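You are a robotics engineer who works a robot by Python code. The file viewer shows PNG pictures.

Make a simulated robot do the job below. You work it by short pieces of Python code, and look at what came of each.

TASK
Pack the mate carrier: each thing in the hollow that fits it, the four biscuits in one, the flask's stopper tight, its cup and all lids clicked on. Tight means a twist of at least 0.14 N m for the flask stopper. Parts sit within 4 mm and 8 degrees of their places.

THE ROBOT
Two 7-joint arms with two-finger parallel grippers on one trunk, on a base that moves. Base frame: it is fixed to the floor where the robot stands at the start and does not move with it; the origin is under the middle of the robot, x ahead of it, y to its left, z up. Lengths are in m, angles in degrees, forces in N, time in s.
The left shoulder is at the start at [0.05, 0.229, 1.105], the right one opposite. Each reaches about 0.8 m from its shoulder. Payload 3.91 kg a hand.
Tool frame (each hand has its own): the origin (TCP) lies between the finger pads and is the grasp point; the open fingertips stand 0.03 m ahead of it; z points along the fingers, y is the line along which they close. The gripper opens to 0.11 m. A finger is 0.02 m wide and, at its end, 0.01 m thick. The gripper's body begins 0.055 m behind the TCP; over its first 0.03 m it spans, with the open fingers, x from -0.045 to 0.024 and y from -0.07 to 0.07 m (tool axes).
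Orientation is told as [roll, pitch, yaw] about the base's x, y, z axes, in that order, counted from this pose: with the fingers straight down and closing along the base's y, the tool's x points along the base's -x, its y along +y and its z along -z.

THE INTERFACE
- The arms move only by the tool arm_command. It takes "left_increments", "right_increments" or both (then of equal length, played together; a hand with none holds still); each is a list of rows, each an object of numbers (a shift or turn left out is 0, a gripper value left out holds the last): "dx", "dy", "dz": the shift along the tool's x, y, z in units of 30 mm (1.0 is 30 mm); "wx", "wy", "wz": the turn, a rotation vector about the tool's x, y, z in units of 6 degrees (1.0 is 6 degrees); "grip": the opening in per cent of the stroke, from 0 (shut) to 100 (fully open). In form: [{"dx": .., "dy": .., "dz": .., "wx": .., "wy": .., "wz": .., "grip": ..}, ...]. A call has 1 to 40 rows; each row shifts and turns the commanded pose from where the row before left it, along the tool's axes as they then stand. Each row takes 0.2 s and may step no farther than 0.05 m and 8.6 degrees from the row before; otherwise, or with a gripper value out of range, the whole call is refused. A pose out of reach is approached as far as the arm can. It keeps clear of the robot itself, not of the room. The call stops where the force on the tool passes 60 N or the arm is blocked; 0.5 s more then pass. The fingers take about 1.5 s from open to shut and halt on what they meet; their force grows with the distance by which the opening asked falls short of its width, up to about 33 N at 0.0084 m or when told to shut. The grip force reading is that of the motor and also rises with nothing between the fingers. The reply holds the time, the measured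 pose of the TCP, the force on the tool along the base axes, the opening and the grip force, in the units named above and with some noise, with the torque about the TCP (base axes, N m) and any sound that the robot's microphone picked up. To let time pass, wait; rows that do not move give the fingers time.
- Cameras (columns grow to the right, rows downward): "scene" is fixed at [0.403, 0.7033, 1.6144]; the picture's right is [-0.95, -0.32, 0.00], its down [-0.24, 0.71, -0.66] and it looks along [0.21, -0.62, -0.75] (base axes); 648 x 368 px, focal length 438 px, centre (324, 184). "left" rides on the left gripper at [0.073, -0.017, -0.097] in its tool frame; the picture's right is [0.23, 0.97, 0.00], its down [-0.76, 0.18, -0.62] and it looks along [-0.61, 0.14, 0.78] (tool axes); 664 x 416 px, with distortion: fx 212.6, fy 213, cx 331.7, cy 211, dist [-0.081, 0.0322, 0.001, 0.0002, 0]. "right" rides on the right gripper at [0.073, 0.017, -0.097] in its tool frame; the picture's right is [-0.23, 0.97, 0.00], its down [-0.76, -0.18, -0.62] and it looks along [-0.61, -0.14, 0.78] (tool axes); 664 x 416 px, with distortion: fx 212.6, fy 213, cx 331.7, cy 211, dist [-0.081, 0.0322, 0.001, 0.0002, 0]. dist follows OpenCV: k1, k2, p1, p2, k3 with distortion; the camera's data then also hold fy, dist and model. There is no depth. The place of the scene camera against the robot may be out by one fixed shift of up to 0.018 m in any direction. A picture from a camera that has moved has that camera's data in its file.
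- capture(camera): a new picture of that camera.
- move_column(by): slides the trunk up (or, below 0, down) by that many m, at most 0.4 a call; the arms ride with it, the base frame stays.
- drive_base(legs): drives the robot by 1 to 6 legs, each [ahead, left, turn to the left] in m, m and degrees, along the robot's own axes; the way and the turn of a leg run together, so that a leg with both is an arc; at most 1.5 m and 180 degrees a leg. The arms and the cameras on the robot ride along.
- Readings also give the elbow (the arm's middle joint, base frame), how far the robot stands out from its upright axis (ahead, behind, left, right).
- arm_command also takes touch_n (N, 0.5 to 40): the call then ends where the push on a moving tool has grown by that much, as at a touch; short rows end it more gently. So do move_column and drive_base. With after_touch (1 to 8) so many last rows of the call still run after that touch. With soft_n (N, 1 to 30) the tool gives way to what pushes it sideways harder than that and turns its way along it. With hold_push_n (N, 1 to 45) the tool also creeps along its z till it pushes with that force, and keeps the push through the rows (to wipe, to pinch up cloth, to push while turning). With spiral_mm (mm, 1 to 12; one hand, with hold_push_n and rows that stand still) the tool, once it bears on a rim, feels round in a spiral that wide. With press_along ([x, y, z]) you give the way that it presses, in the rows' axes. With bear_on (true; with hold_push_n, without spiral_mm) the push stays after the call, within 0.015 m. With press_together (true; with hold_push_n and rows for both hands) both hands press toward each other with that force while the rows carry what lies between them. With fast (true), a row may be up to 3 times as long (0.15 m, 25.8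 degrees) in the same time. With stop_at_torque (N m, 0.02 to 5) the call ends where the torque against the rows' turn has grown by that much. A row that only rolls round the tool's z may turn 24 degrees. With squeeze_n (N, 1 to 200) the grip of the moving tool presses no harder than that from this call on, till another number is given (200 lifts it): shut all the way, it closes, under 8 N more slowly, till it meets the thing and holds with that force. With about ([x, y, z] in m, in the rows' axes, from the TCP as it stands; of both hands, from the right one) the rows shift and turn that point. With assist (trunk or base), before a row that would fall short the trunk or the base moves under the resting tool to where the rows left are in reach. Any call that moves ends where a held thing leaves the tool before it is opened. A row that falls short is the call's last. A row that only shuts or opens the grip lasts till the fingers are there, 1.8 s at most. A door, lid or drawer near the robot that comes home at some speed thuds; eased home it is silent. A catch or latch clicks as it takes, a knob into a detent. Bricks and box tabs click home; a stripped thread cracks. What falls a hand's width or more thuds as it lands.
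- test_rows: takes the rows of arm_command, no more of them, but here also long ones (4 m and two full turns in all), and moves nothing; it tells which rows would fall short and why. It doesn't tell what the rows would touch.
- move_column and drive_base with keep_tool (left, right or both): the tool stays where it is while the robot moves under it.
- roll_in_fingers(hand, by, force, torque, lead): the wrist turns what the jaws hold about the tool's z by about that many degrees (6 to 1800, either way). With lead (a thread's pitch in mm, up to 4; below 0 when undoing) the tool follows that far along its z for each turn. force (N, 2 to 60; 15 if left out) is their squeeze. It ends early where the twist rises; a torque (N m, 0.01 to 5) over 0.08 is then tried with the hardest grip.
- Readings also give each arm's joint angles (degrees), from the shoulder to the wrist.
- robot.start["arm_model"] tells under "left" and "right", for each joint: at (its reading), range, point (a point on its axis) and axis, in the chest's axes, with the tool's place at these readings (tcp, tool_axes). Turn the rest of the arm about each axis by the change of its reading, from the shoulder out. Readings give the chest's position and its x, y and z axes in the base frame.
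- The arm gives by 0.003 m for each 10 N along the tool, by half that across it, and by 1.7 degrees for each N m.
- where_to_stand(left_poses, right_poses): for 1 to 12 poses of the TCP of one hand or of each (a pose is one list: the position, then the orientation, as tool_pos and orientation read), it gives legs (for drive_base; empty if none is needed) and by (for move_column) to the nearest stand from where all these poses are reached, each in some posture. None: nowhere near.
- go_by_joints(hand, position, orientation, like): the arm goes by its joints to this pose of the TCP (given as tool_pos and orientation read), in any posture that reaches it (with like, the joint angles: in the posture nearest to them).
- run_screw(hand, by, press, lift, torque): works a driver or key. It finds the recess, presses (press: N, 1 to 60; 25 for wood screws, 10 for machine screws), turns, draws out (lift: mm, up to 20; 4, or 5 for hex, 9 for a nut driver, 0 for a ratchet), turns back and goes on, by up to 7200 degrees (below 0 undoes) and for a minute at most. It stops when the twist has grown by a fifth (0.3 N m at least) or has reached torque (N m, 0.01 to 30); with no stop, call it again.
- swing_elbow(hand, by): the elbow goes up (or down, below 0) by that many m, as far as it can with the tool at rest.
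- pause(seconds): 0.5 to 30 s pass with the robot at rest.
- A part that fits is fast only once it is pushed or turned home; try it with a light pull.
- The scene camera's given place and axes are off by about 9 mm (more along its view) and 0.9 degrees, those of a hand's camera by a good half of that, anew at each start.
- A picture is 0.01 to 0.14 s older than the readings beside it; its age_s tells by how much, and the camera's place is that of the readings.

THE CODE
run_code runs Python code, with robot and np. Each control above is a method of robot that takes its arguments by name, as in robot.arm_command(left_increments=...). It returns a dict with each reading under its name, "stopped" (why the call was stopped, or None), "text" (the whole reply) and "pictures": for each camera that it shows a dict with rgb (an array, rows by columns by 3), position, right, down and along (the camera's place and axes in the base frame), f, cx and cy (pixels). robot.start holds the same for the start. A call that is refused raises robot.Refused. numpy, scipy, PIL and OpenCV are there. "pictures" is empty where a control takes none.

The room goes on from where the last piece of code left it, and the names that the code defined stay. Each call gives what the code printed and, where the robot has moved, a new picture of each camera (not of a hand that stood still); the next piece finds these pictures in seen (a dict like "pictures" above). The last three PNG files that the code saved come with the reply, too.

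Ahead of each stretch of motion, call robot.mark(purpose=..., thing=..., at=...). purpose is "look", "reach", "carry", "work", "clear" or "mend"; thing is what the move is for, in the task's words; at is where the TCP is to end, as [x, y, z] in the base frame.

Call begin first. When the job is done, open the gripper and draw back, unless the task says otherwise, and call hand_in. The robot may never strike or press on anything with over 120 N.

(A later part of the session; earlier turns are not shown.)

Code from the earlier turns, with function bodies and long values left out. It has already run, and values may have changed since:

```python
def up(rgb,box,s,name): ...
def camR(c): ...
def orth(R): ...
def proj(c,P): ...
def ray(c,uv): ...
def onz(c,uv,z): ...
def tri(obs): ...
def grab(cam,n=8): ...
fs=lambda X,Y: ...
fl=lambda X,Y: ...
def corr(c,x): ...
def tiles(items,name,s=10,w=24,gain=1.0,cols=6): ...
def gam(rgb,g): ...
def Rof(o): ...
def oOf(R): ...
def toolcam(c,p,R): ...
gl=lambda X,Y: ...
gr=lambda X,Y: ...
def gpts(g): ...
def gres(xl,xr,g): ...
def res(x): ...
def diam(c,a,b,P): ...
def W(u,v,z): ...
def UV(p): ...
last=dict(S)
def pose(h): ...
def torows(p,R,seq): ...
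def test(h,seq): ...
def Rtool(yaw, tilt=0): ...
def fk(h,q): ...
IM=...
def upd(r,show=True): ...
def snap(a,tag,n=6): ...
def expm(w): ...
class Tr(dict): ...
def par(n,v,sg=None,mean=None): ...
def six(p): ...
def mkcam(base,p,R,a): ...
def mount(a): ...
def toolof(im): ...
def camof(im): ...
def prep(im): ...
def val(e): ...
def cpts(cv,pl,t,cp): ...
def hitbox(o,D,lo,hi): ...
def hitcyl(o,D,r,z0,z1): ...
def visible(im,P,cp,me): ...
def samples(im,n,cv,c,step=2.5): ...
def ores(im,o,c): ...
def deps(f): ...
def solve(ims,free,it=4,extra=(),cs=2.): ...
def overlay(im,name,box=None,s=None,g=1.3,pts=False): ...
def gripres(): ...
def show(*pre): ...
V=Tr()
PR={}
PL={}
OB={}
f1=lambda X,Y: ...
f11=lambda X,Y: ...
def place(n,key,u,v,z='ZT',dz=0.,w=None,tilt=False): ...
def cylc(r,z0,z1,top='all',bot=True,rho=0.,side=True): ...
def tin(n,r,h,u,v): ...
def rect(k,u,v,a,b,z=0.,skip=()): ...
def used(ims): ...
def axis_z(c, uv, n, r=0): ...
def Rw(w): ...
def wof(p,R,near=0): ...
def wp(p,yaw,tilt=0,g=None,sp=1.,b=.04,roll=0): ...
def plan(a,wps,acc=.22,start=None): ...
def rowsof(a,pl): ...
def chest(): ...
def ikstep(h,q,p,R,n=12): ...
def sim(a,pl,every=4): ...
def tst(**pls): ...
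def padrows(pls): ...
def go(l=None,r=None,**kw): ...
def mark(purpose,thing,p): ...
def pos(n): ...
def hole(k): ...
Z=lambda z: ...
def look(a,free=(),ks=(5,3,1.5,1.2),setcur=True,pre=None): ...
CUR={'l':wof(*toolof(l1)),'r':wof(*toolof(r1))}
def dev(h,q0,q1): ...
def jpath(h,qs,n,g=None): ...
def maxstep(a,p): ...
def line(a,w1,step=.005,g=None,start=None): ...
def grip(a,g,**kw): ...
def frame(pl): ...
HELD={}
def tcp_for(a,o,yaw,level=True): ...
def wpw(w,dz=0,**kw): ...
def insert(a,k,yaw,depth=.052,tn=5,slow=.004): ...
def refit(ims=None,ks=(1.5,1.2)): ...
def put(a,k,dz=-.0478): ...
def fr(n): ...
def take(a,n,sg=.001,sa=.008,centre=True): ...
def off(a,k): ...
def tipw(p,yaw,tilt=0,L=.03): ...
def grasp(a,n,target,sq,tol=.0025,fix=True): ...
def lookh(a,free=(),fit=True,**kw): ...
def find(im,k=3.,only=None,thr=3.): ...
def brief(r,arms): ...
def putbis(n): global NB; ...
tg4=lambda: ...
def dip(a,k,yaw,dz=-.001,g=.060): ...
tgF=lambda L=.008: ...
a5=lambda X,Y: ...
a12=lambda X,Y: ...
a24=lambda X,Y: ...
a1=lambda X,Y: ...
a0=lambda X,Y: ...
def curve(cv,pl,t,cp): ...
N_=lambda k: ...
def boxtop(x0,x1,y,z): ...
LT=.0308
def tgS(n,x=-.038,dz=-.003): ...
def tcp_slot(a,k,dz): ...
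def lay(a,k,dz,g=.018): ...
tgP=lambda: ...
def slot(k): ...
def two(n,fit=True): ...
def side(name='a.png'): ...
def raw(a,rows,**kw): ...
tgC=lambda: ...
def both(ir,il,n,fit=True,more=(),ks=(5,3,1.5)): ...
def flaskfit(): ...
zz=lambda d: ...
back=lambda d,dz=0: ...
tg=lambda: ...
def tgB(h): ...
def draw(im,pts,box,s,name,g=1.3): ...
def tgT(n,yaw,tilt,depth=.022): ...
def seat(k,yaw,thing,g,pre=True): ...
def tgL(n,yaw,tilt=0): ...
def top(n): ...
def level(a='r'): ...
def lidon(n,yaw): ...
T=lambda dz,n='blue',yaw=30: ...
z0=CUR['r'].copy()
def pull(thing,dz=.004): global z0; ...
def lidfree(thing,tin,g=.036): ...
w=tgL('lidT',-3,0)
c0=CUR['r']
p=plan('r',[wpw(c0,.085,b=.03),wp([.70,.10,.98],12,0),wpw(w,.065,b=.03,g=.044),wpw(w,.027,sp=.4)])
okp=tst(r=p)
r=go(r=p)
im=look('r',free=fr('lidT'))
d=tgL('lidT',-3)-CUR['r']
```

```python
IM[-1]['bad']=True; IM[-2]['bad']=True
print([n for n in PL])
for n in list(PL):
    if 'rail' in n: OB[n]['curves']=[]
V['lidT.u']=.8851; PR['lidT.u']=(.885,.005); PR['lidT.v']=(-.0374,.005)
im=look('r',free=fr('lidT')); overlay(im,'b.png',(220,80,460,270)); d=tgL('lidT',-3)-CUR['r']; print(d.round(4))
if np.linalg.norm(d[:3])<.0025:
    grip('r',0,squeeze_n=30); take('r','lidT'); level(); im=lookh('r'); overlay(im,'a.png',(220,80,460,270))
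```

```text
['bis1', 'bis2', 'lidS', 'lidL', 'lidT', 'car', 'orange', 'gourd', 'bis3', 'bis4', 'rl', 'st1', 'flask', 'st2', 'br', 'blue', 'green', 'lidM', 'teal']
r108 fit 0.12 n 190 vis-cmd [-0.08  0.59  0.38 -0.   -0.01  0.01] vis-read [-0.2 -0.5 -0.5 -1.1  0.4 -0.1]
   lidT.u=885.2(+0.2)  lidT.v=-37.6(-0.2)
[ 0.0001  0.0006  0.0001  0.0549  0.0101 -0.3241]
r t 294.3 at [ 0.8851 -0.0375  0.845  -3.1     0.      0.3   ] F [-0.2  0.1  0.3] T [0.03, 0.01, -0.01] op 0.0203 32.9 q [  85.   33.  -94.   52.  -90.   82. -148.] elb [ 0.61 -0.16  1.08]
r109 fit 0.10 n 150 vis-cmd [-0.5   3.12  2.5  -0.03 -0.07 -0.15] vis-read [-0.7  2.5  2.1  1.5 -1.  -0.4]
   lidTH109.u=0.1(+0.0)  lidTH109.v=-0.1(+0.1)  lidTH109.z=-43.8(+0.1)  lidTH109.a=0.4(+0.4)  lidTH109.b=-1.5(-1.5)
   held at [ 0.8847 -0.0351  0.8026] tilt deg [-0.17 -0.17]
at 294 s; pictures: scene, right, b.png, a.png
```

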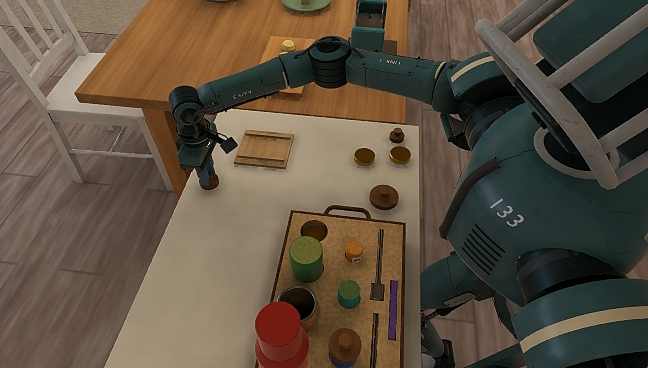

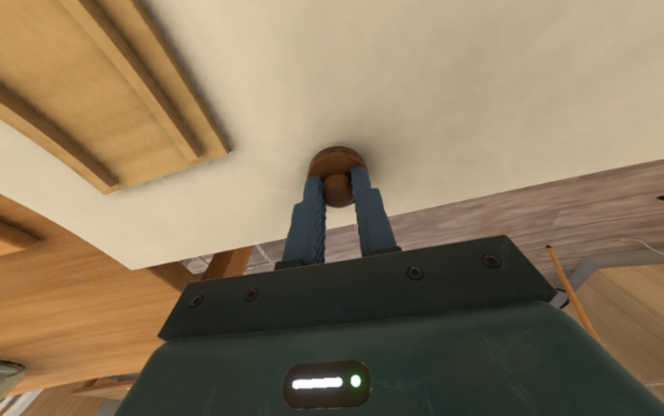

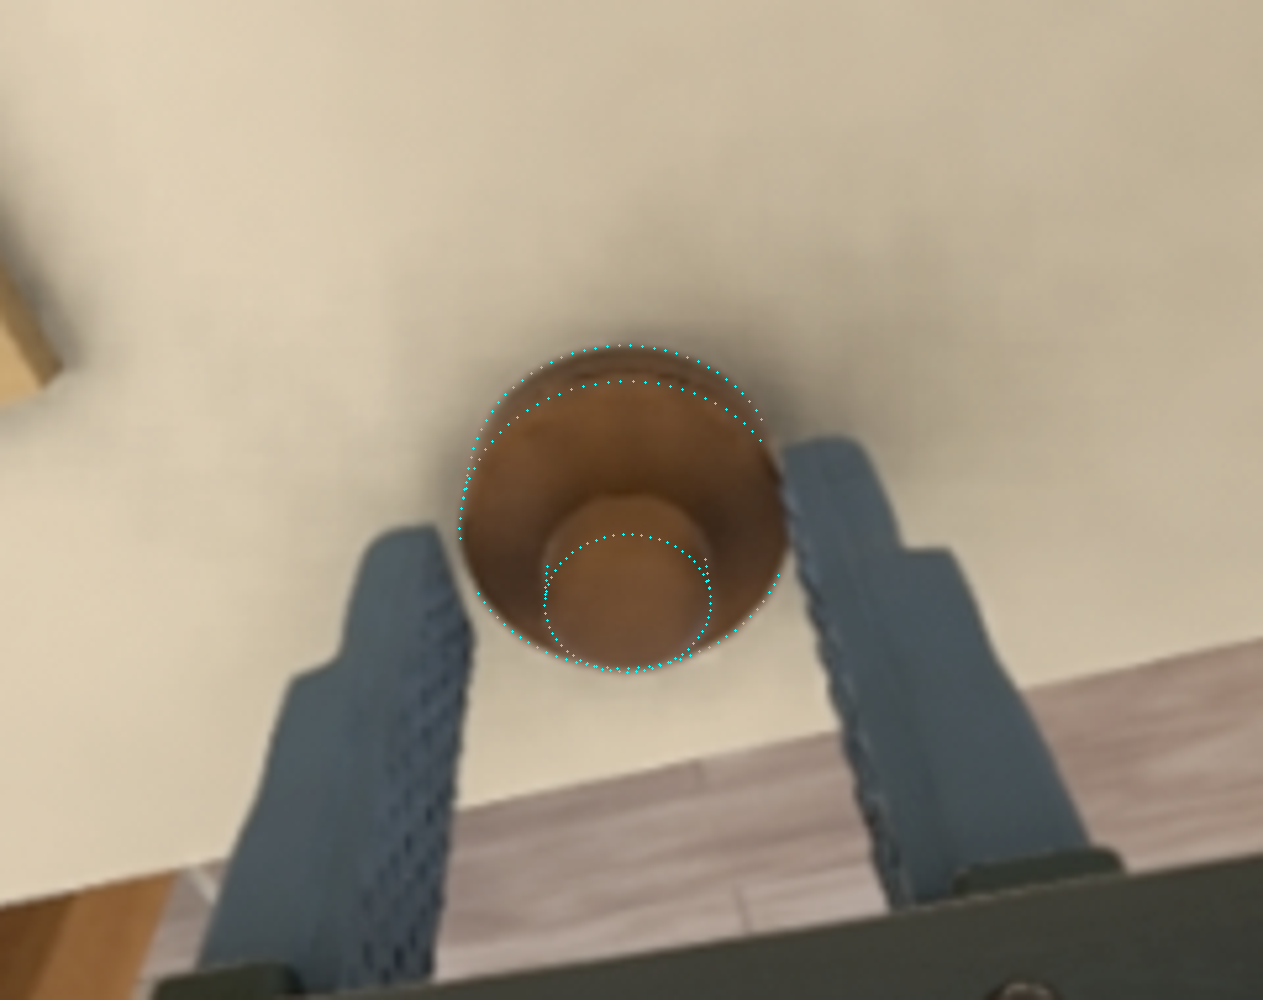

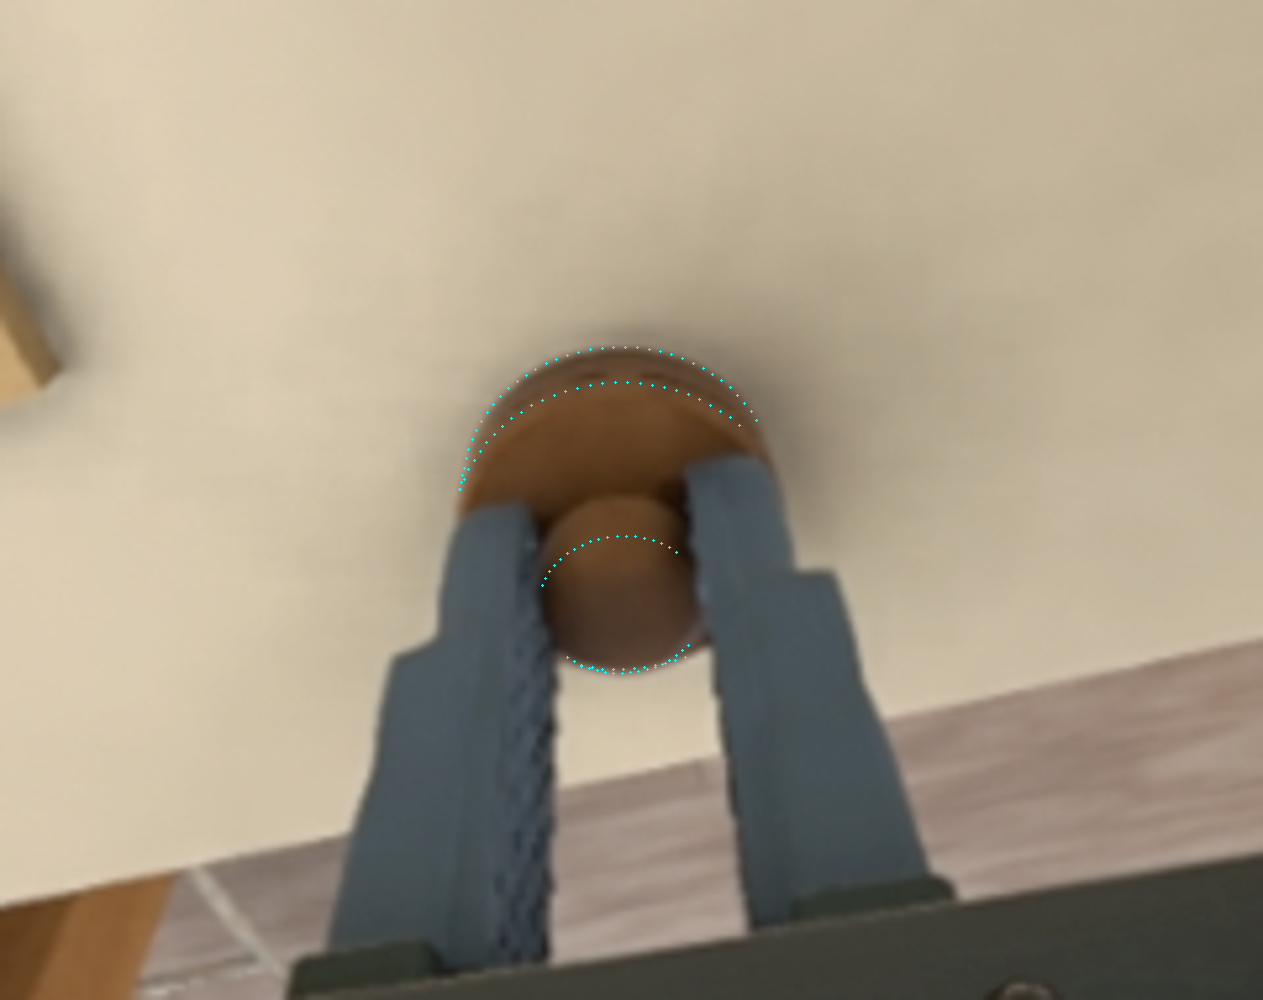

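```python
OB['rl']['curves']=[]; IM[-1]['bad']=True
CUR['r']=wof(*toolof(IM[-2]),-3)
w=tcp_for('r',top('teal')+Z(.012),25,level=False); c0=CUR['r']; print(w)
p=plan('r',[wpw(c0,.08,b=.05),wp([.72,.08,.992],12),wpw(w,.05,b=.03,sp=.9),wpw(w,sp=.4)])
sim('r',p,2)
if tst(r=p):
    mark('carry','teal tin lid',tcp_for('r',top('teal')+Z(-.007),25))
    r=go(r=p); im=lookh('r',free=fr('teal')); d=off('r',top('teal')); overlay(im,'a.png',(240,90,440,240))
```

```text
[ 0.5304  0.2406  0.9472 25.     -0.0101  0.3241]
r 1 [ 0.885 -0.038  0.865 -3.055 -0.01   0.324] q [  87.   34.  -93.   53.  -89.   84. -148.] elbow [ 0.61 -0.16  1.08] err 0.000
r 3 [ 0.874 -0.03   0.918 -2.021 -0.009  0.302] q [  92.   36.  -92.   59.  -88.   90. -145.] elbow [ 0.61 -0.17  1.11] err 0.000
r 5 [ 0.814  0.013  0.953  3.424 -0.006  0.185] q [  96.   40.  -91.   79.  -86.   93. -135.] elbow [ 0.6  -0.2   1.13] err 0.000
r 7 [ 0.749  0.059  0.98   9.331 -0.002  0.058] q [  98.   41.  -89.   94.  -83.   96. -126.] elbow [ 0.6  -0.2   1.14] err 0.000
r 9 [ 0.689  0.106  0.993 14.139 -0.002  0.053] q [ 100.   37.  -88.  104.  -80.   96. -117.] elbow [ 0.61 -0.18  1.15] err 0.000
r 11 [ 0.631  0.155  0.994 18.094 -0.005  0.152] q [ 101.   29.  -87.  110.  -78.   95. -107.] elbow [ 0.62 -0.14  1.15] err 0.000
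r 13 [ 0.576  0.202  0.996 21.852 -0.008  0.246] q [102.  20. -86. 113. -77.  94. -99.] elbow [ 0.63 -0.09  1.16] err 0.000
r 15 [ 0.539  0.233  0.992 24.412 -0.01   0.309] q [102.  13. -85. 113. -76.  92. -94.] elbow [ 0.63 -0.05  1.17] err 0.000
r 17 [ 0.53   0.241  0.963 25.    -0.01   0.324] q [100.  11. -88. 114. -80.  90. -92.] elbow [ 0.63 -0.04  1.15] err 0.000
r 19 [ 0.53   0.241  0.947 25.    -0.01   0.324] q [ 98.  11. -90. 114. -82.  88. -92.] elbow [ 0.63 -0.04  1.15] err 0.000
test: [20] every row is in reach
r t 298.7 at [ 0.5301  0.2389  0.9493 24.8     0.1     0.2   ] F [ 0.   0.  -0.5] T [0.0, -0.02, 0.0] op 0.0198 33.2 q [100.  11. -91. 114. -81.  87. -92.] elb [ 0.63 -0.04  1.15]
r110 fit 0.13 n 1092 vis-cmd [ 1.65 -1.53  1.21 -0.23  0.02 -0.18] vis-read [ 1.2  0.5 -0.4  0.2  0.1 -0.7]
   lidTH109.u=-0.3(-0.4)  lidTH109.v=0.6(+0.9)  lidTH109.z=-44.0(-0.1)  lidTH109.a=0.5(+0.5)  lidTH109.b=0.3(+0.3)  tealC.u=528.9(-1.0)  tealC.v=239.8(-0.3)
   held at [0.5314 0.2395 0.9044] tilt deg [ 0.13 -0.17]
   off mm [ 2.49 -0.25 13.  ]
at 299 s; pictures: scene, right, a.png
```

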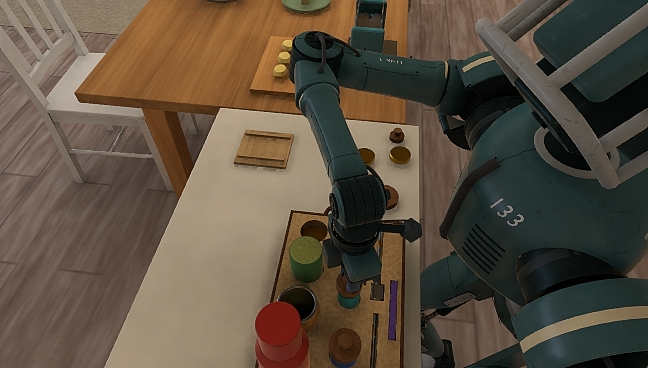

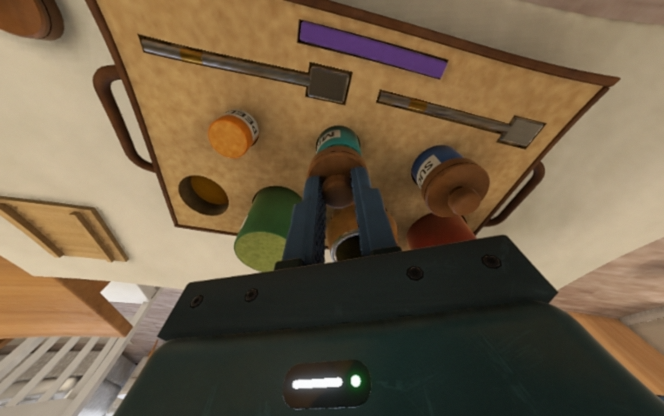

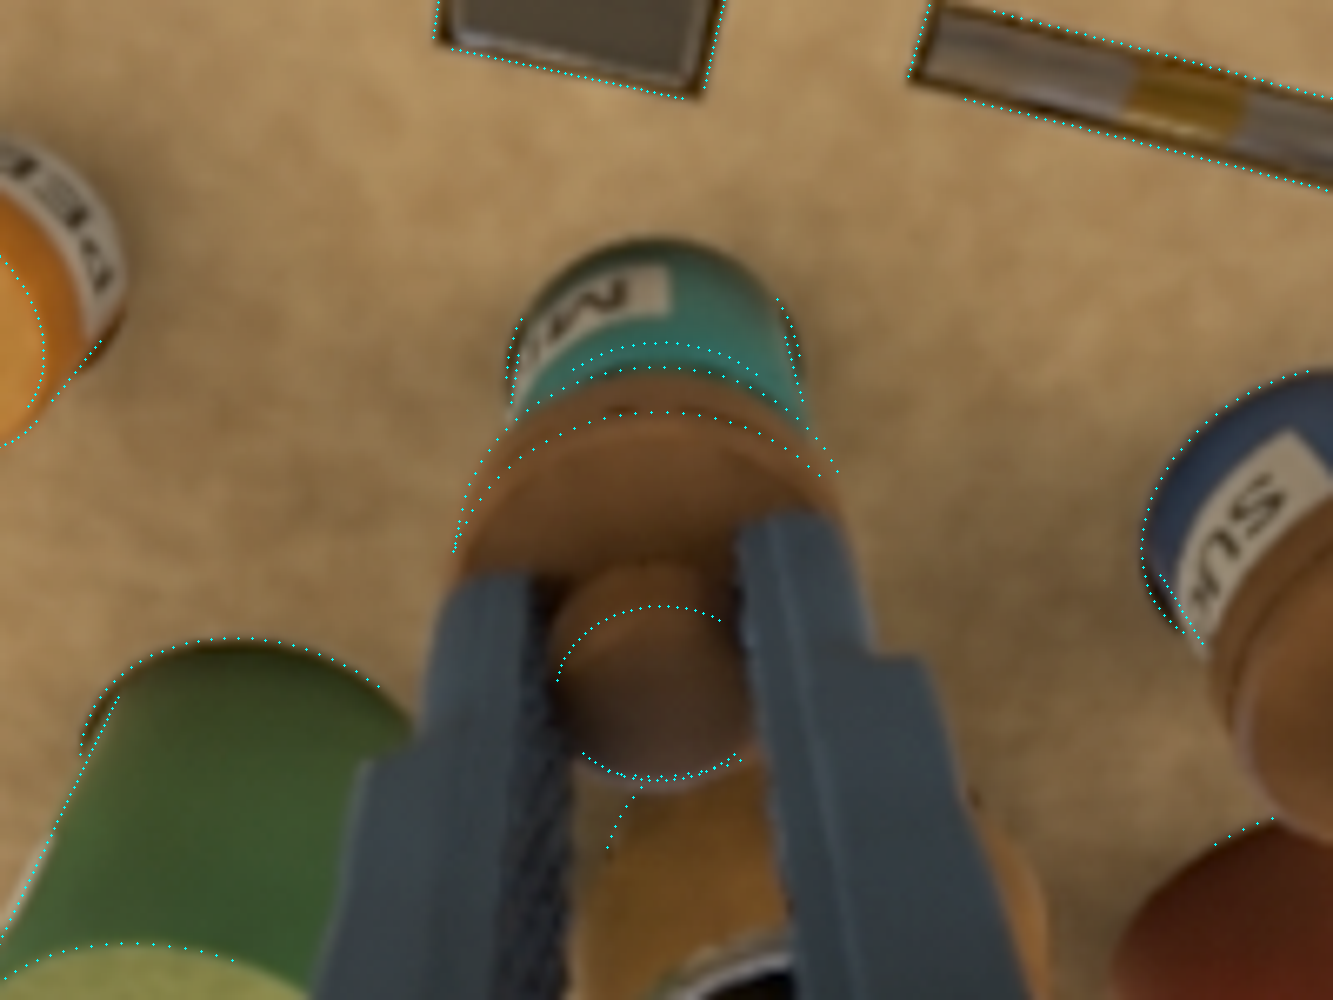

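```python
V['lidTH109.u']=.0001; V['lidTH109.v']=-.0001; V['lidTH109.z']=-.0438; V['lidTH109.a']=V['lidTH109.b']=0.
V['tealC.u']=.5303; V['tealC.v']=.2404; OB['teal']['curves']=[]
def lidon(n,yaw):
    T=lambda dz:tcp_for('r',top(n)+Z(dz),yaw,level=False)
    p=line('r',T(.006),.004); p+=line('r',T(.003),.003,start=p[-1][0])
    go(r=p,touch_n=3); lookh('r',fit=False); d=off('r',top(n))
    if np.linalg.norm(d[:2])>.0022: print('NOT LOWERED'); return d
    p=line('r',T(.0015),.002); p+=line('r',T(-.0015),.001,start=p[-1][0]); p+=line('r',T(-.011),.002,start=p[-1][0])
    r=go(r=p,touch_n=3); print('heard',r.get('heard')); im=lookh('r',fit=False); d=off('r',top(n)); overlay(im,'a.png',(240,90,440,240)); return d
def press(thing,n):
    mark('work',thing,CUR['r'][:3]-Z(.0015))
    r=go(r=line('r',CUR['r'][:3]-Z(.012),.0015),touch_n=18); h=r.get('heard'); print('heard',h); im=lookh('r',fit=False); d=off('r',top(n)); overlay(im,'a.png',(240,90,440,240)); return h
im=lookh('r',fit=False); off('r',top('teal'))
d=lidon('teal',25)
if d[2]<-.005:
    h=press('teal tin lid','teal')
    if h: r=pull('teal tin lid')
```

```text
r111 fit 0.13 n 1021 vis-cmd [ 0.   -0.01  0.    0.   -0.   -0.  ] vis-read [ 1.2  0.5 -0.4  0.3  0.1 -0.7]
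   held at [0.5321 0.2391 0.9046] tilt deg [ 0.1  -0.16]
   off mm [ 1.8 -1.3 13.2]
r t 299.8 at [ 0.5276  0.2413  0.9397 25.4     0.2    -0.    ] F [ 0.1  0.6 -0.4] T [0.01, 0.02, 0.01] op 0.0198 33.0 q [ 99.  10. -92. 115. -82.  86. -92.] elb [ 0.63 -0.04  1.15]
r112 fit 0.12 n 1038 vis-cmd [-1.28  1.22  0.37  0.23  0.06 -0.23] vis-read [ 0.7 -0.3 -0.4 -0.3 -1.  -2.2]
   held at [0.5289 0.2418 0.8948] tilt deg [ 0.15 -0.18]
   off mm [-1.4   1.35  3.37]
r t 302.3 at [ 0.5285  0.2412  0.9276 25.3    -0.2     0.6   ] F [0.9 0.2 1. ] T [0.04, 0.01, -0.02] op 0.0198 33.1 q [ 98.  10. -93. 115. -84.  86. -91.] elb [ 0.63 -0.04  1.14]
  stopped: stopped in row 10 (right hand): the force on the tool changed by as much as was asked; the commanded pose now lies on the row's line, as far along as the tool got {}
heard None
r113 fit 0.11 n 1044 vis-cmd [ 1.63 -0.71  1.32 -0.08 -0.07  0.12] vis-read [ 1.  -0.3  1.1 -1.1 -0.8 -1. ]
   held at [0.5306 0.2403 0.8851] tilt deg [-0.4   0.24]
   off mm [ 0.3 -0.1 -6.3]
r t 304.4 at [ 0.5278  0.2421  0.9288 25.2    -0.3     0.8   ] F [0.1 0.1 1.9] T [-0.01, -0.04, 0.0] op 0.0198 32.9 q [ 98.  10. -94. 115. -84.  86. -91.] elb [ 0.63 -0.04  1.14]
  stopped: stopped in row 8 (right hand): the force on the tool changed by as much as was asked; the commanded pose now lies on the row's line, as far along as the tool got {'heard': 'snap'}
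heard snap
r114 fit 0.11 n 1044 vis-cmd [ 2.73 -1.14 -1.    0.01 -0.08 -0.03] vis-read [ 1.1 -1.  -0.2  0.6 -0.2 -1.3]
   held at [0.531  0.2407 0.884 ] tilt deg [-0.52  0.24]
   off mm [ 0.74  0.33 -7.42]
r t 305.4 at [ 0.5303  0.2403  0.9318 25.3    -0.2     0.7   ] F [-0.2 -0.1 -0.5] T [0.04, 0.01, 0.03] op 0.0198 33.1 q [ 98.  10. -93. 115. -84.  86. -92.] elb [ 0.63 -0.04  1.14]
heard None
at 305 s; pictures: scene, right, a.png, b.png
```

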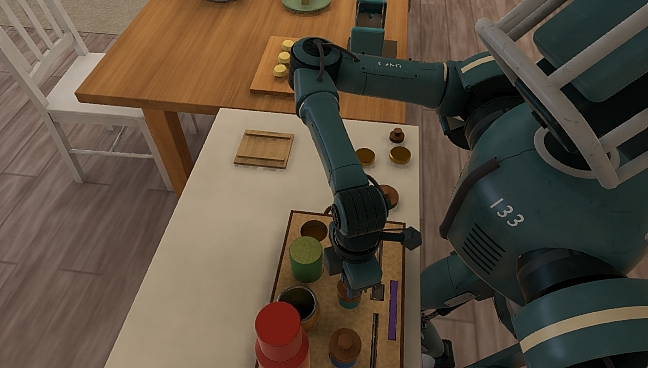

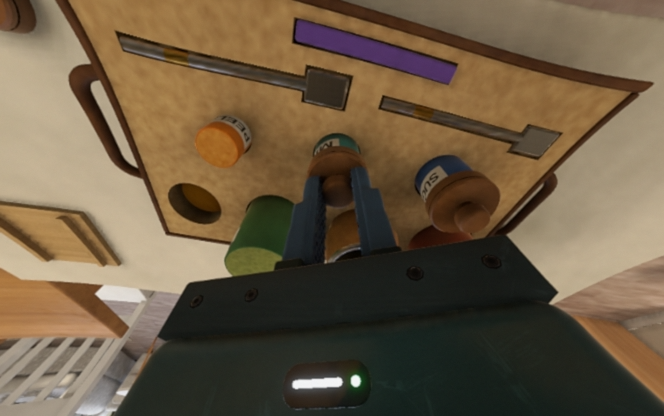

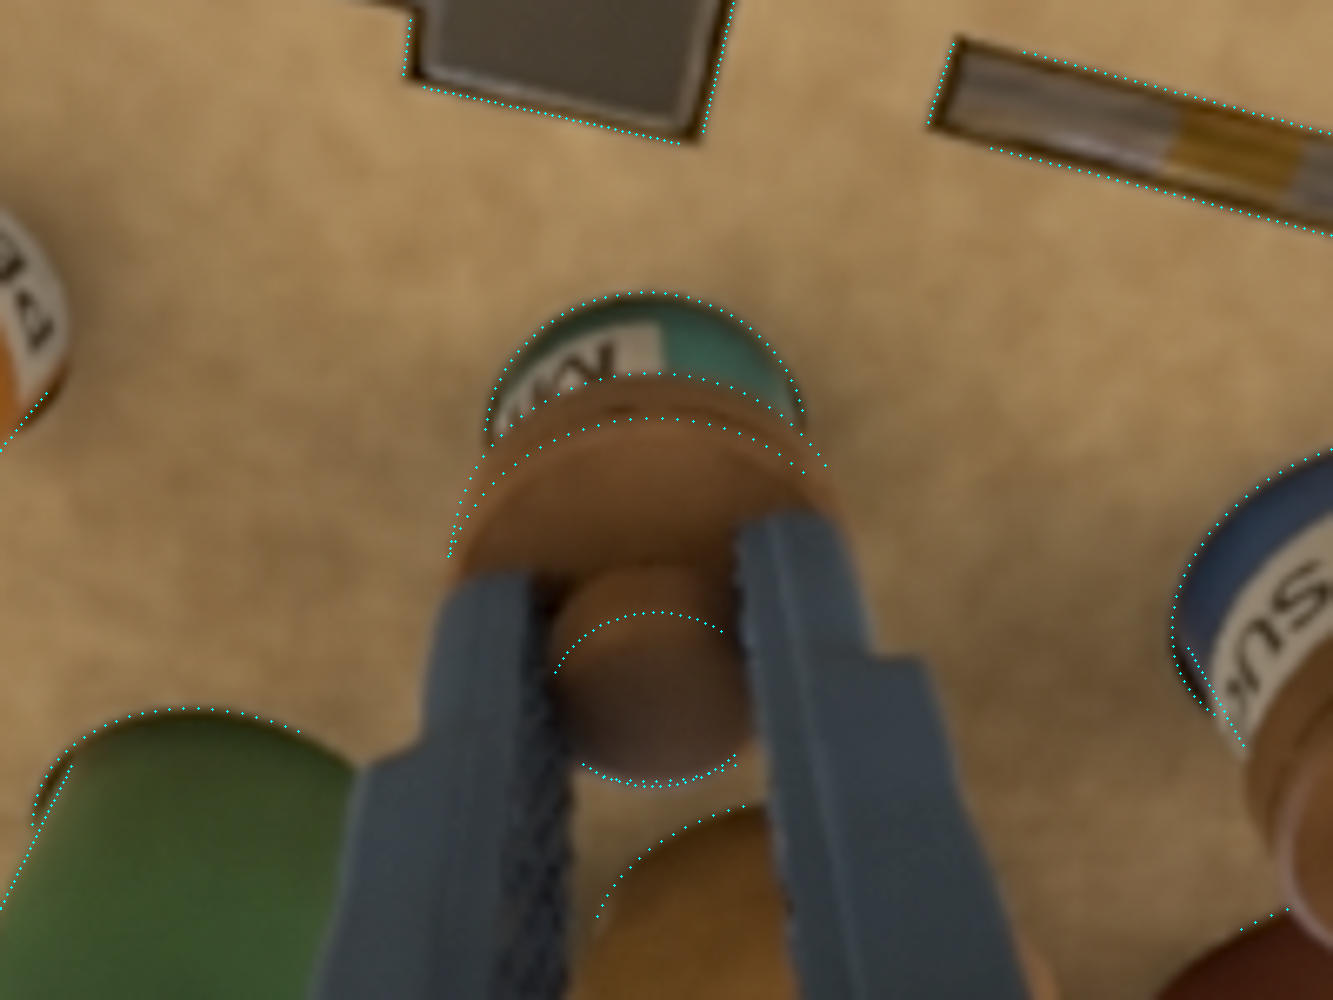

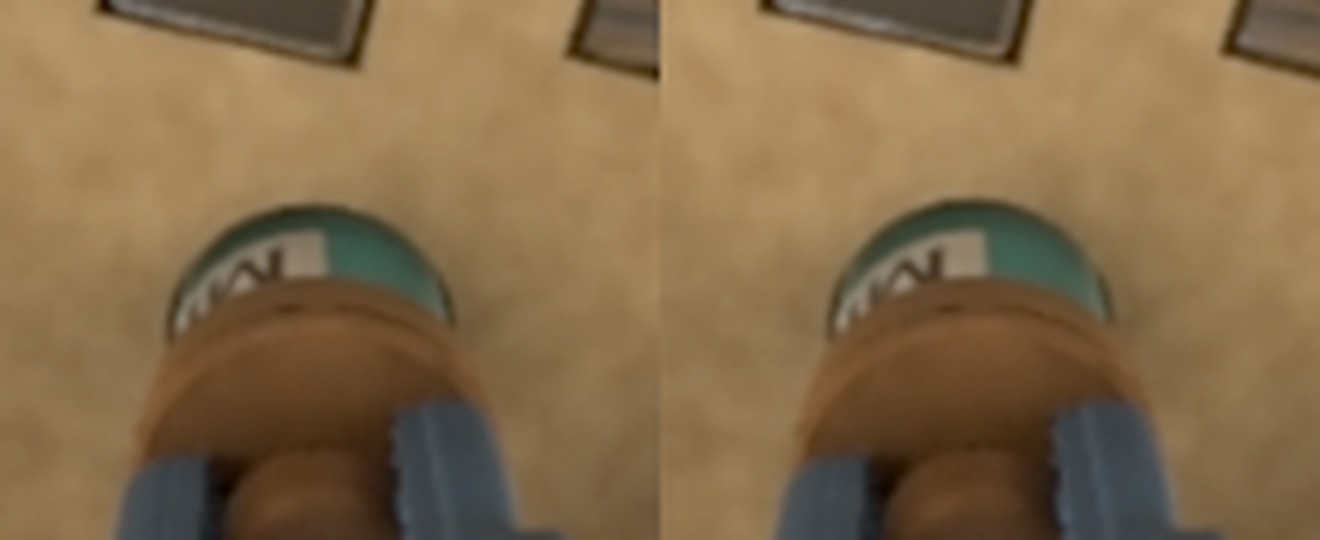

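```python
def lidfree(thing,tin,g=.036):
    mark('work',thing,z0); go(r=line('r',z0+np.r_[0,0,.0003,0,0,0],.002))
    mark('clear',thing,z0); grip('r',g); n,pl=HELD.pop('r'); t=top(tin); key=n+'C'
    place(n,key,t[0],t[1],t[2]-.0075); PR[key+'.u']=(t[0],.001); PR[key+'.v']=(t[1],.001)
    im=look('r',free=[key+'.'+q for q in 'uvz']); print('   lid vs tin top mm',((pos(n)-t)*1e3).round(1)); overlay(im,'a.png',(240,90,440,240)); OB[n]['curves']=[]; OB[tin]['curves']=[]
lidfree('teal tin lid','teal',.044); OB['blue']['curves']=[]
mark('clear','teal tin lid',CUR['r'][:3]+Z(.14))
zr=last['right_tool_pos'][2]; last.pop('heard',None)
r=upd(robot.move_column(by=.14),False); 
for a in 'lr': CUR[a]=CUR[a]+np.r_[0,0,.14,0,0,0]
brief(r,'rl'); print(last['right_tool_pos'][2]-zr, [ (k,v) for k,v in r.items() if 'chest' in k])
im=look('r',free=fr('orange')+fr('green')); overlay(im,'b.png')
```

```text
r t 306.0 at [ 0.5301  0.2417  0.9296 25.3    -0.1     0.7   ] F [-0.6 -0.5 -0.3] T [0.01, 0.05, 0.05] op 0.0198 33.1 q [ 98.  10. -93. 114. -84.  86. -92.] elb [ 0.63 -0.04  1.14]
r t 306.8 at [ 0.5302  0.2417  0.9297 24.8    -0.1     0.7   ] F [-0.2 -0.1 -0.4] T [-0.01, 0.02, 0.01] op 0.044 0.2 q [ 98.  10. -93. 114. -84.  86. -91.] elb [ 0.63 -0.04  1.14]
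r115 fit 0.12 n 1159 vis-cmd [ 0.74  0.08  0.33 -0.48  0.21 -0.04] vis-read [ 1.  -0.1 -0.6  0.4 -0.4 -1. ]
   lidTC.u=530.5(+0.2)  lidTC.v=239.6(-0.8)  lidTC.z=883.6(-0.3)
   lid vs tin top mm [ 0.2 -0.8 -7.8]
r t 310.2 at [ 0.5295  0.2406  1.0576 24.8    -0.1     0.7   ] F [ 0.5  0.2 -0.3] T [-0.01, -0.02, -0.03] op 0.044 0.0 q [ 98.  10. -93. 114. -84.  86. -91.] elb [ 0.63 -0.04  1.27]
l t 310.2 at [  0.5719   0.5557   1.1408 101.1     84.4      2.7   ] F [ 0.   0.6 -0.7] T [0.01, 0.03, -0.01] op 0.11 0.1 q [  58.   85.  -69.   92.   -7.   78. -100.] elb [0.24 0.71 1.22]
  stopped: the arm was blocked (the scanner: something stands in the trunk's way); the commanded pose is now the measured one {'stops so far': 1}
0.12790000000000012 [('chest position', [0.1999, 0.2033, 1.2318]), ('chest axes', [[0.9337, 0.358, 0.0], [-0.358, 0.9337, 0.0], [0.0, 0.0, 1.0]])]
r116 fit 0.13 n 932 vis-cmd [  0.36  -0.17 -11.16  -0.     0.04  -0.03] vis-read [ 0.7 -0.1 -0.8  0.   1.  -1.5]
   orangeC.u=528.9(-1.6)  orangeC.v=151.0(+0.8)  greenC.u=615.0(+1.1)  greenC.v=190.2(+0.4)
at 310 s; pictures: scene, right, left, a.png, b.png
```

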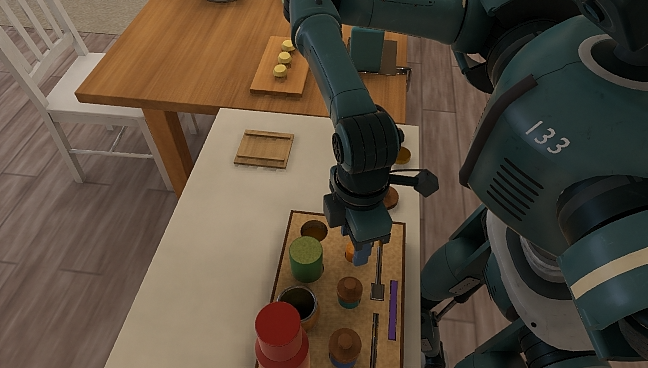

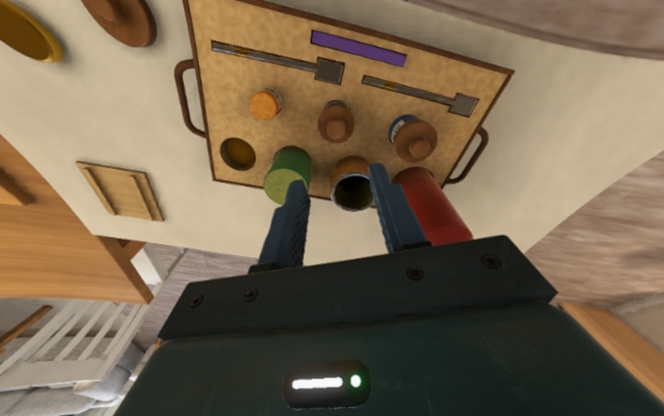

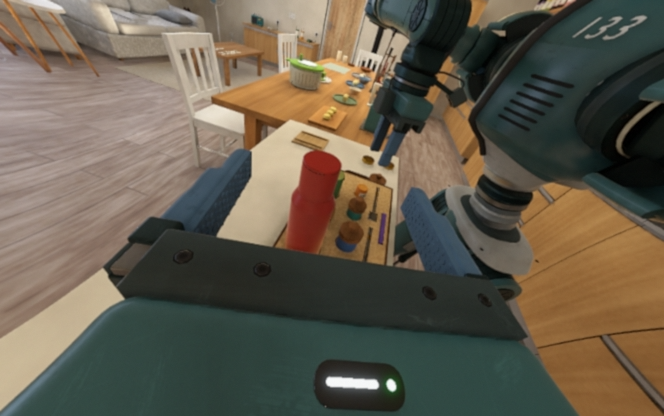

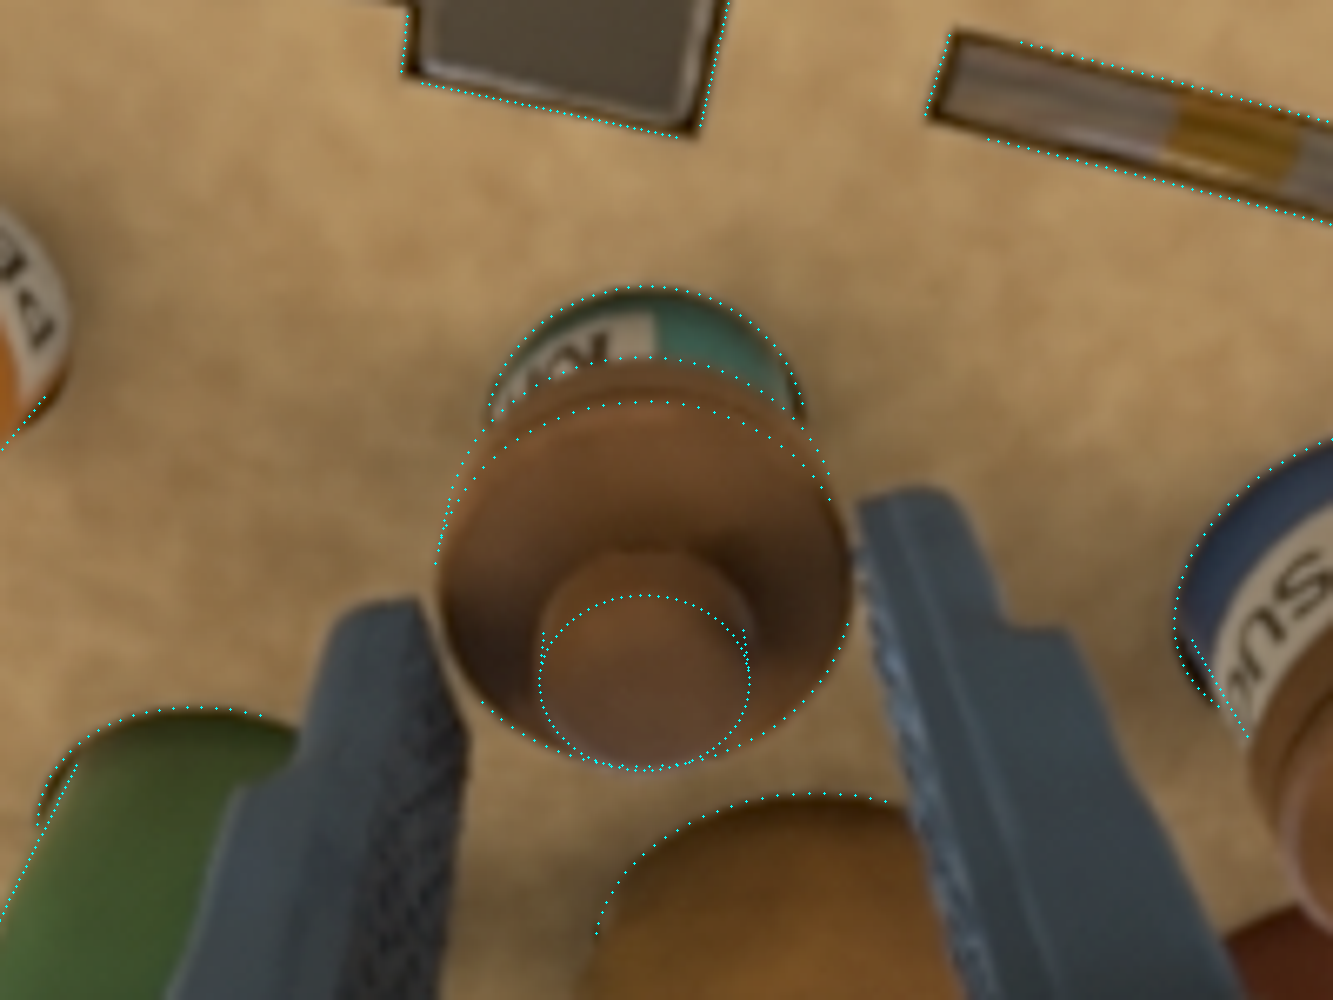

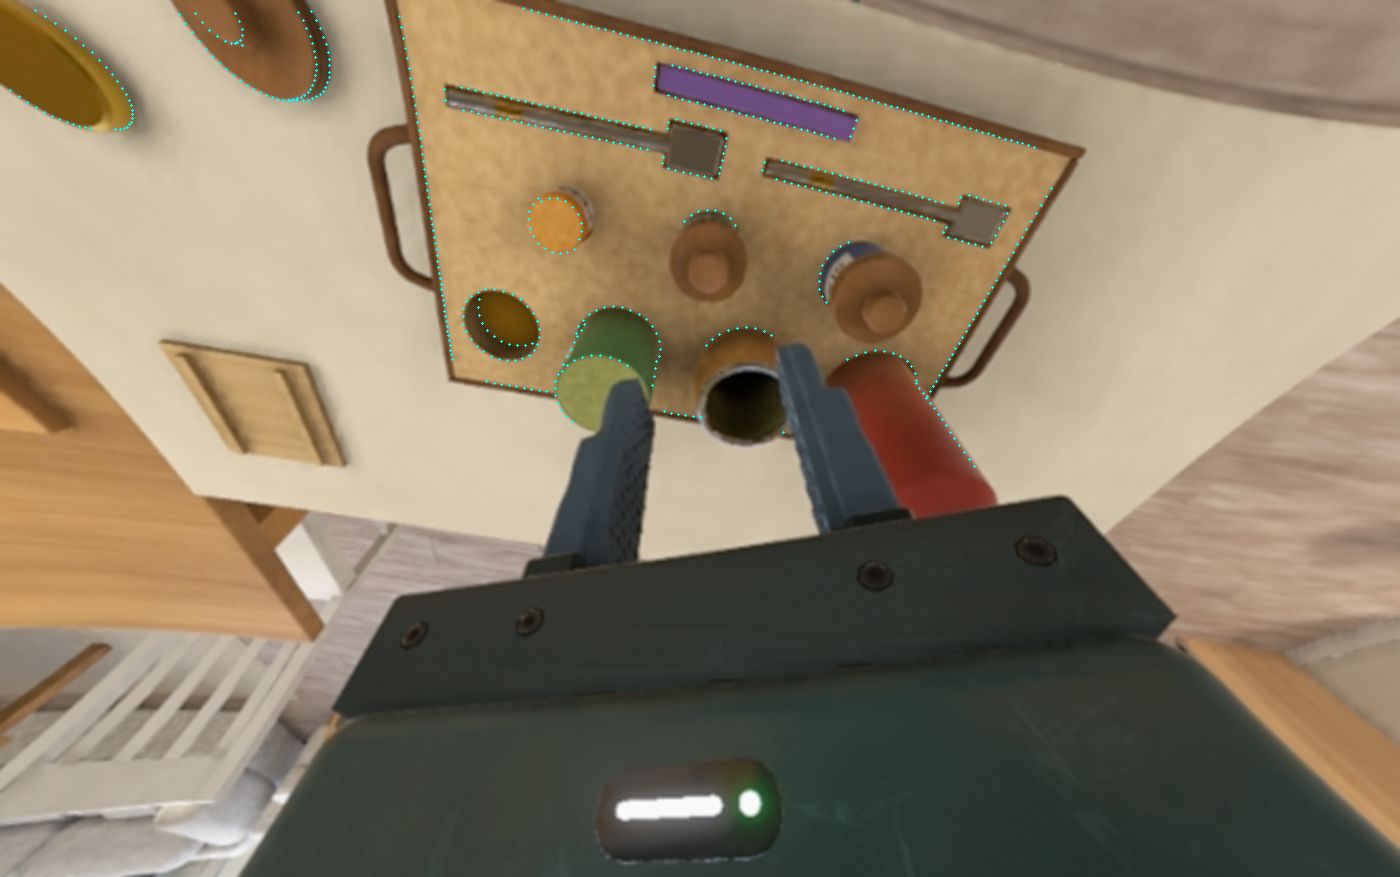

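```python
CUR['l'][2]=1.1405
print(OB['bis1'], {k:round(v,4) for k,v in V.items() if k.startswith('bis')})
def tgBis(n,yaw): return tipw(pos(n)+Z(.0045),yaw,0,LT)
for n,w in [('lidS',tgL('lidS',-25)),('bis2',tgBis('bis2',5)),('bis1',tgBis('bis1',-5)),('lidL',tgL('lidL',20))]:
    p=plan('r',[wp([.56,.02,.99],15),wpw(w,.075,b=.035),wpw(w,sp=.4)]); print(n,len(p)); sim('r',p,5); tst(r=p)
```

```text
{'curves': [('c', 'bis.r', 'bis.h', 'far', 'bis.rho'), ('c', 'bis.r', 0.0, 'near', 'bis.rho')], 'solid': [('c', 0.0245, 0.002, 0.012)]} {'bis.r': np.float64(0.0257), 'bis.h': np.float64(0.0131), 'bis.rho': np.float64(0.0007), 'bis1.u': np.float64(0.4382), 'bis1.v': np.float64(-0.185), 'bis2.u': np.float64(0.5266), 'bis2.v': np.float64(-0.1665), 'bis3.u': np.float64(0.8078), 'bis3.v': np.float64(0.1856), 'bis4.u': np.float64(0.8806), 'bis4.v': np.float64(0.2992), 'bis3H23.u': 0.0051, 'bis3H23.v': -0.0001, 'bis3H23.z': -0.034, 'bis3H23.a': 0, 'bis3H23.b': -0.005, 'bis3C.dz': np.float64(-0.0497), 'bis3C.u': np.float64(0.6145), 'bis3C.v': np.float64(0.1048), 'bis4H30.u': np.float64(0.0057), 'bis4H30.v': np.float64(0.0002), 'bis4H30.z': np.float64(-0.035), 'bis4H30.a': np.float64(0.0018), 'bis4H30.b': np.float64(-0.0049), 'bis4C.dz': np.float64(-0.0336), 'bis4C.u': np.float64(0.6138), 'bis4C.v': np.float64(0.1051)}
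lidS 21
r 4 [ 0.546  0.127  1.022 19.695 -0.064  0.333] q [ 95.  33. -99. 131. -91.  83. -92.] elbow [ 0.62 -0.16  1.25] err 0.000
r 9 [ 0.523 -0.072  0.966  1.52   0.     0.   ] q [  80.   81. -101.  141. -105.   79. -111.] elbow [ 0.44 -0.34  1.22] err 0.025
r 14 [  0.457  -0.233   0.922 -22.224   0.      0.   ] q [  63.  120. -105.  139. -112.   55. -124.] elbow [ 0.25 -0.35  1.29] err 0.000
r 19 [  0.45   -0.252   0.849 -25.      0.      0.   ] q [  63.  111. -120.  128. -123.   43. -116.] elbow [ 0.29 -0.36  1.27] err 0.000
r 20 [  0.45   -0.252   0.844 -25.      0.      0.   ] q [  64.  110. -120.  128. -124.   42. -115.] elbow [ 0.29 -0.36  1.26] err 0.000
test: [21] right hand would fall short: row 10, 11 (row 10: joint 4 at its end (1 is at the shoulder); short by 0.04 m and 5.0 degrees; another posture of the arm reaches the last pose; with assist the robot looks for a place from which the rows are in reach)
bis2 19
r 4 [ 0.546  0.128  1.023 19.774 -0.065  0.338] q [ 95.  33. -99. 131. -91.  83. -92.] elbow [ 0.62 -0.16  1.25] err 0.000
r 9 [ 0.544 -0.068  0.952 10.294  0.     0.   ] q [  89.   80. -113.  142. -109.   76. -116.] elbow [ 0.45 -0.34  1.22] err 0.000
r 14 [ 0.527 -0.166  0.884  5.03   0.     0.   ] q [  82.   96. -122.  133. -119.   62. -131.] elbow [ 0.36 -0.37  1.22] err 0.000
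r 18 [ 0.527 -0.167  0.835  5.     0.     0.   ] q [  78.   89. -127.  127. -125.   53. -125.] elbow [ 0.39 -0.36  1.22] err 0.000
test: [19] every row is in reach
bis1 20
r 4 [ 0.546  0.128  1.023 19.773 -0.065  0.338] q [ 95.  33. -99. 131. -91.  83. -92.] elbow [ 0.62 -0.16  1.25] err 0.000
r 9 [ 0.512 -0.061  0.959  7.112  0.     0.   ] q [  75.   78.  -99.  141. -107.   79. -113.] elbow [ 0.45 -0.34  1.21] err 0.032
r 14 [ 0.441 -0.18   0.9   -4.524  0.     0.   ] q [  46.  109.  -99.  141. -125.   49. -122.] elbow [ 0.32 -0.36  1.29] err 0.019
r 19 [ 0.438 -0.185  0.835 -5.     0.     0.   ] q [  45.   99. -109.  135. -142.   45. -107.] elbow [ 0.35 -0.37  1.25] err 0.000
test: [20] right hand would fall short: row 9, 10, 11, 12, 13, 14 (row 9: joint 4 at its end (1 is at the shoulder); short by 0.007 m and 1.0 degrees; another posture of the arm reaches the last pose; with assist the robot looks for a place from which the rows are in reach)
lidL 17
r 4 [ 0.546  0.127  1.022 19.698 -0.064  0.333] q [ 95.  33. -99. 131. -91.  83. -92.] elbow [ 0.62 -0.16  1.25] err 0.000
r 9 [ 0.501 -0.025  0.941 18.447  0.     0.   ] q [  68.   68.  -97.  141. -114.   81. -113.] elbow [ 0.49 -0.31  1.18] err 0.029
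r 14 [ 0.474 -0.045  0.86  20.     0.     0.   ] q [  37.   72.  -87.  142. -139.   75. -114.] elbow [ 0.44 -0.33  1.14] err 0.000
r 16 [ 0.474 -0.045  0.844 20.     0.     0.   ] q [  35.   71.  -88.  140. -141.   74. -114.] elbow [ 0.44 -0.33  1.13] err 0.000
test: [17] right hand would fall short: row 9, 10, 11 (row 9: joint 4 at its end (1 is at the shoulder); short by 0.012 m and 0.0 degrees; another posture of the arm reaches the last pose; with assist the robot looks for a place from which the rows are in reach)
at 310 s; pictures: scene
```

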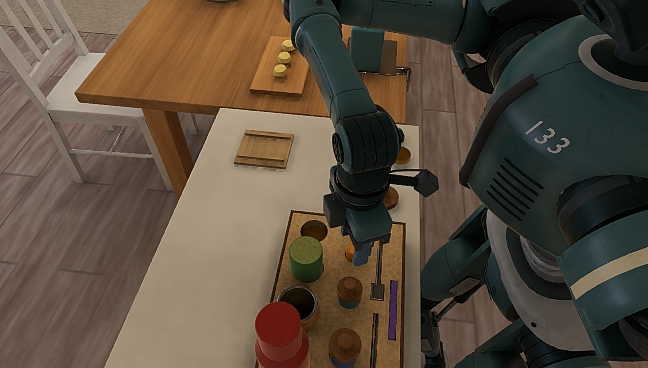

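```python
SH=np.array([.323,-.057,1.232])
def mind(p): d=[np.linalg.norm(w[:3]-.19*Rw(w)[:,2]-SH) for w,g in p]; print('shoulder-wrist',np.round(d,3))
w=tgL('lidS',-25)
p=plan('r',[wp([.59,-.03,.98],10,b=.08),wp([.53,-.20,.925],-15,b=.05),wpw(w,.055,b=.025),wpw(w,.027,sp=.4)]); print(len(p)); mind(p); sim('r',p,3); okp=tst(r=p)
```

```text
19
shoulder-wrist [0.36  0.35  0.335 0.316 0.297 0.282 0.274 0.269 0.265 0.262 0.26  0.264 0.27  0.271 0.271 0.273 0.28  0.286 0.289]
r 2 [ 0.541  0.197  1.045 22.34  -0.11   0.577] q [ 97.  19. -95. 121. -86.  84. -91.] elbow [ 0.63 -0.09  1.27] err 0.000
r 5 [ 0.565  0.085  1.013 16.254 -0.056  0.293] q [  95.   43. -101.  133.  -93.   82.  -97.] elbow [ 0.59 -0.21  1.25] err 0.000
r 8 [ 0.579 -0.037  0.977  7.537 -0.007  0.038] q [  92.   71. -108.  136. -101.   79. -111.] elbow [ 0.49 -0.32  1.23] err 0.000
r 11 [ 0.546 -0.156  0.939 -8.468  0.     0.   ] q [  88.   98. -113.  136. -109.   73. -120.] elbow [ 0.35 -0.37  1.22] err 0.000
r 14 [  0.479  -0.233   0.909 -21.345   0.      0.   ] q [  83.  118. -119.  135. -114.   64. -127.] elbow [ 0.24 -0.36  1.24] err 0.000
r 17 [  0.45   -0.252   0.876 -24.996   0.      0.   ] q [  82.  121. -126.  132. -119.   56. -127.] elbow [ 0.23 -0.35  1.24] err 0.000
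r 18 [  0.45   -0.252   0.871 -25.      0.      0.   ] q [  82.  120. -127.  131. -119.   55. -126.] elbow [ 0.23 -0.35  1.24] err 0.000
test: [19] every row is in reach
at 310 s; pictures: scene
```

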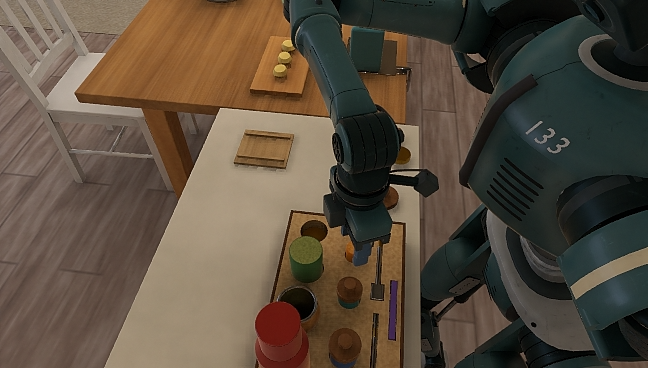

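```python
mark('reach','peel tin lid',w)
r=go(r=p); im=look('r',free=fr('lidS')+fr('bis1')); overlay(im,'b.png'); d=tgL('lidS',-25)-CUR['r']; print(d.round(4)); print(last['chest position'])
if not r['stopped'] and np.linalg.norm(d[:2])<.006:
    ok=grasp('r','lidS',lambda:tgL('lidS',-25)+np.r_[0,0,.001,0,0,0],30); print(ok)
```

```text
r t 314.2 at [  0.4507  -0.2502   0.8719 -24.5      0.1      0.1   ] F [-0.1  0.2  0.1] T [-0.01, 0.0, 0.0] op 0.044 0.0 q [  81.  119. -127.  131. -119.   55. -126.] elb [ 0.23 -0.36  1.24]
  stopped: None {'stops so far': 1}
r117 fit 0.27 n 281 vis-cmd [ 1.51  0.81 -1.01  0.2   0.25 -0.15] vis-read [-0.4 -0.7 -1.4  5.4  1.6 -5.4]
   lidS.u=447.6(-1.7)  lidS.v=-251.5(+0.5)  bis1.u=439.0(-0.4)  bis1.v=-184.5(-0.9)
[-0.0035  0.0001 -0.026  -0.2049 -0.2532  0.1484]
[0.1994, 0.203, 1.2328]
r t 316.0 at [  0.4459  -0.2524   0.8474 -25.       0.      -0.    ] F [-0.6  0.3 -0.1] T [0.02, 0.0, 0.02] op 0.044 0.1 q [  74.  114. -128.  128. -124.   47. -119.] elb [ 0.27 -0.36  1.25]
  stopped: None {'stops so far': 1}
r118 fit 0.28 n 263 vis-cmd [-0.99 -1.12  0.54 -0.19  0.27 -0.3 ] vis-read [ 0.  -0.3 -0.9  8.1  2.9 -4.4]
   lidS.u=447.5(-1.8)  lidS.v=-251.4(+0.6)
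   to go mm [ 0.8  1.2 -0.5]
r t 316.8 at [  0.4458  -0.2524   0.8475 -25.       0.       0.1   ] F [-0.1  0.   0. ] T [-0.02, -0.01, -0.03] op 0.0201 33.1 q [  74.  114. -128.  128. -124.   47. -119.] elb [ 0.27 -0.36  1.25]
  stopped: None {'stops so far': 1}
r119 fit 0.35 n 212 vis-cmd [-0.47  0.14  0.96 -0.03 -0.02  0.29] vis-read [-0.4 -0.2 -0.   4.   4.2 -5.1]
   lidSH119.u=0.5(+0.1)  lidSH119.v=0.4(+0.3)  lidSH119.z=-45.4(+0.1)  lidSH119.a=5.8(+5.8)  lidSH119.b=-6.2(-6.2)
   held at [ 0.4465 -0.2523  0.8011] tilt deg [-0.25 -0.06]
True
at 317 s; pictures: scene, right, b.png, a.png
```

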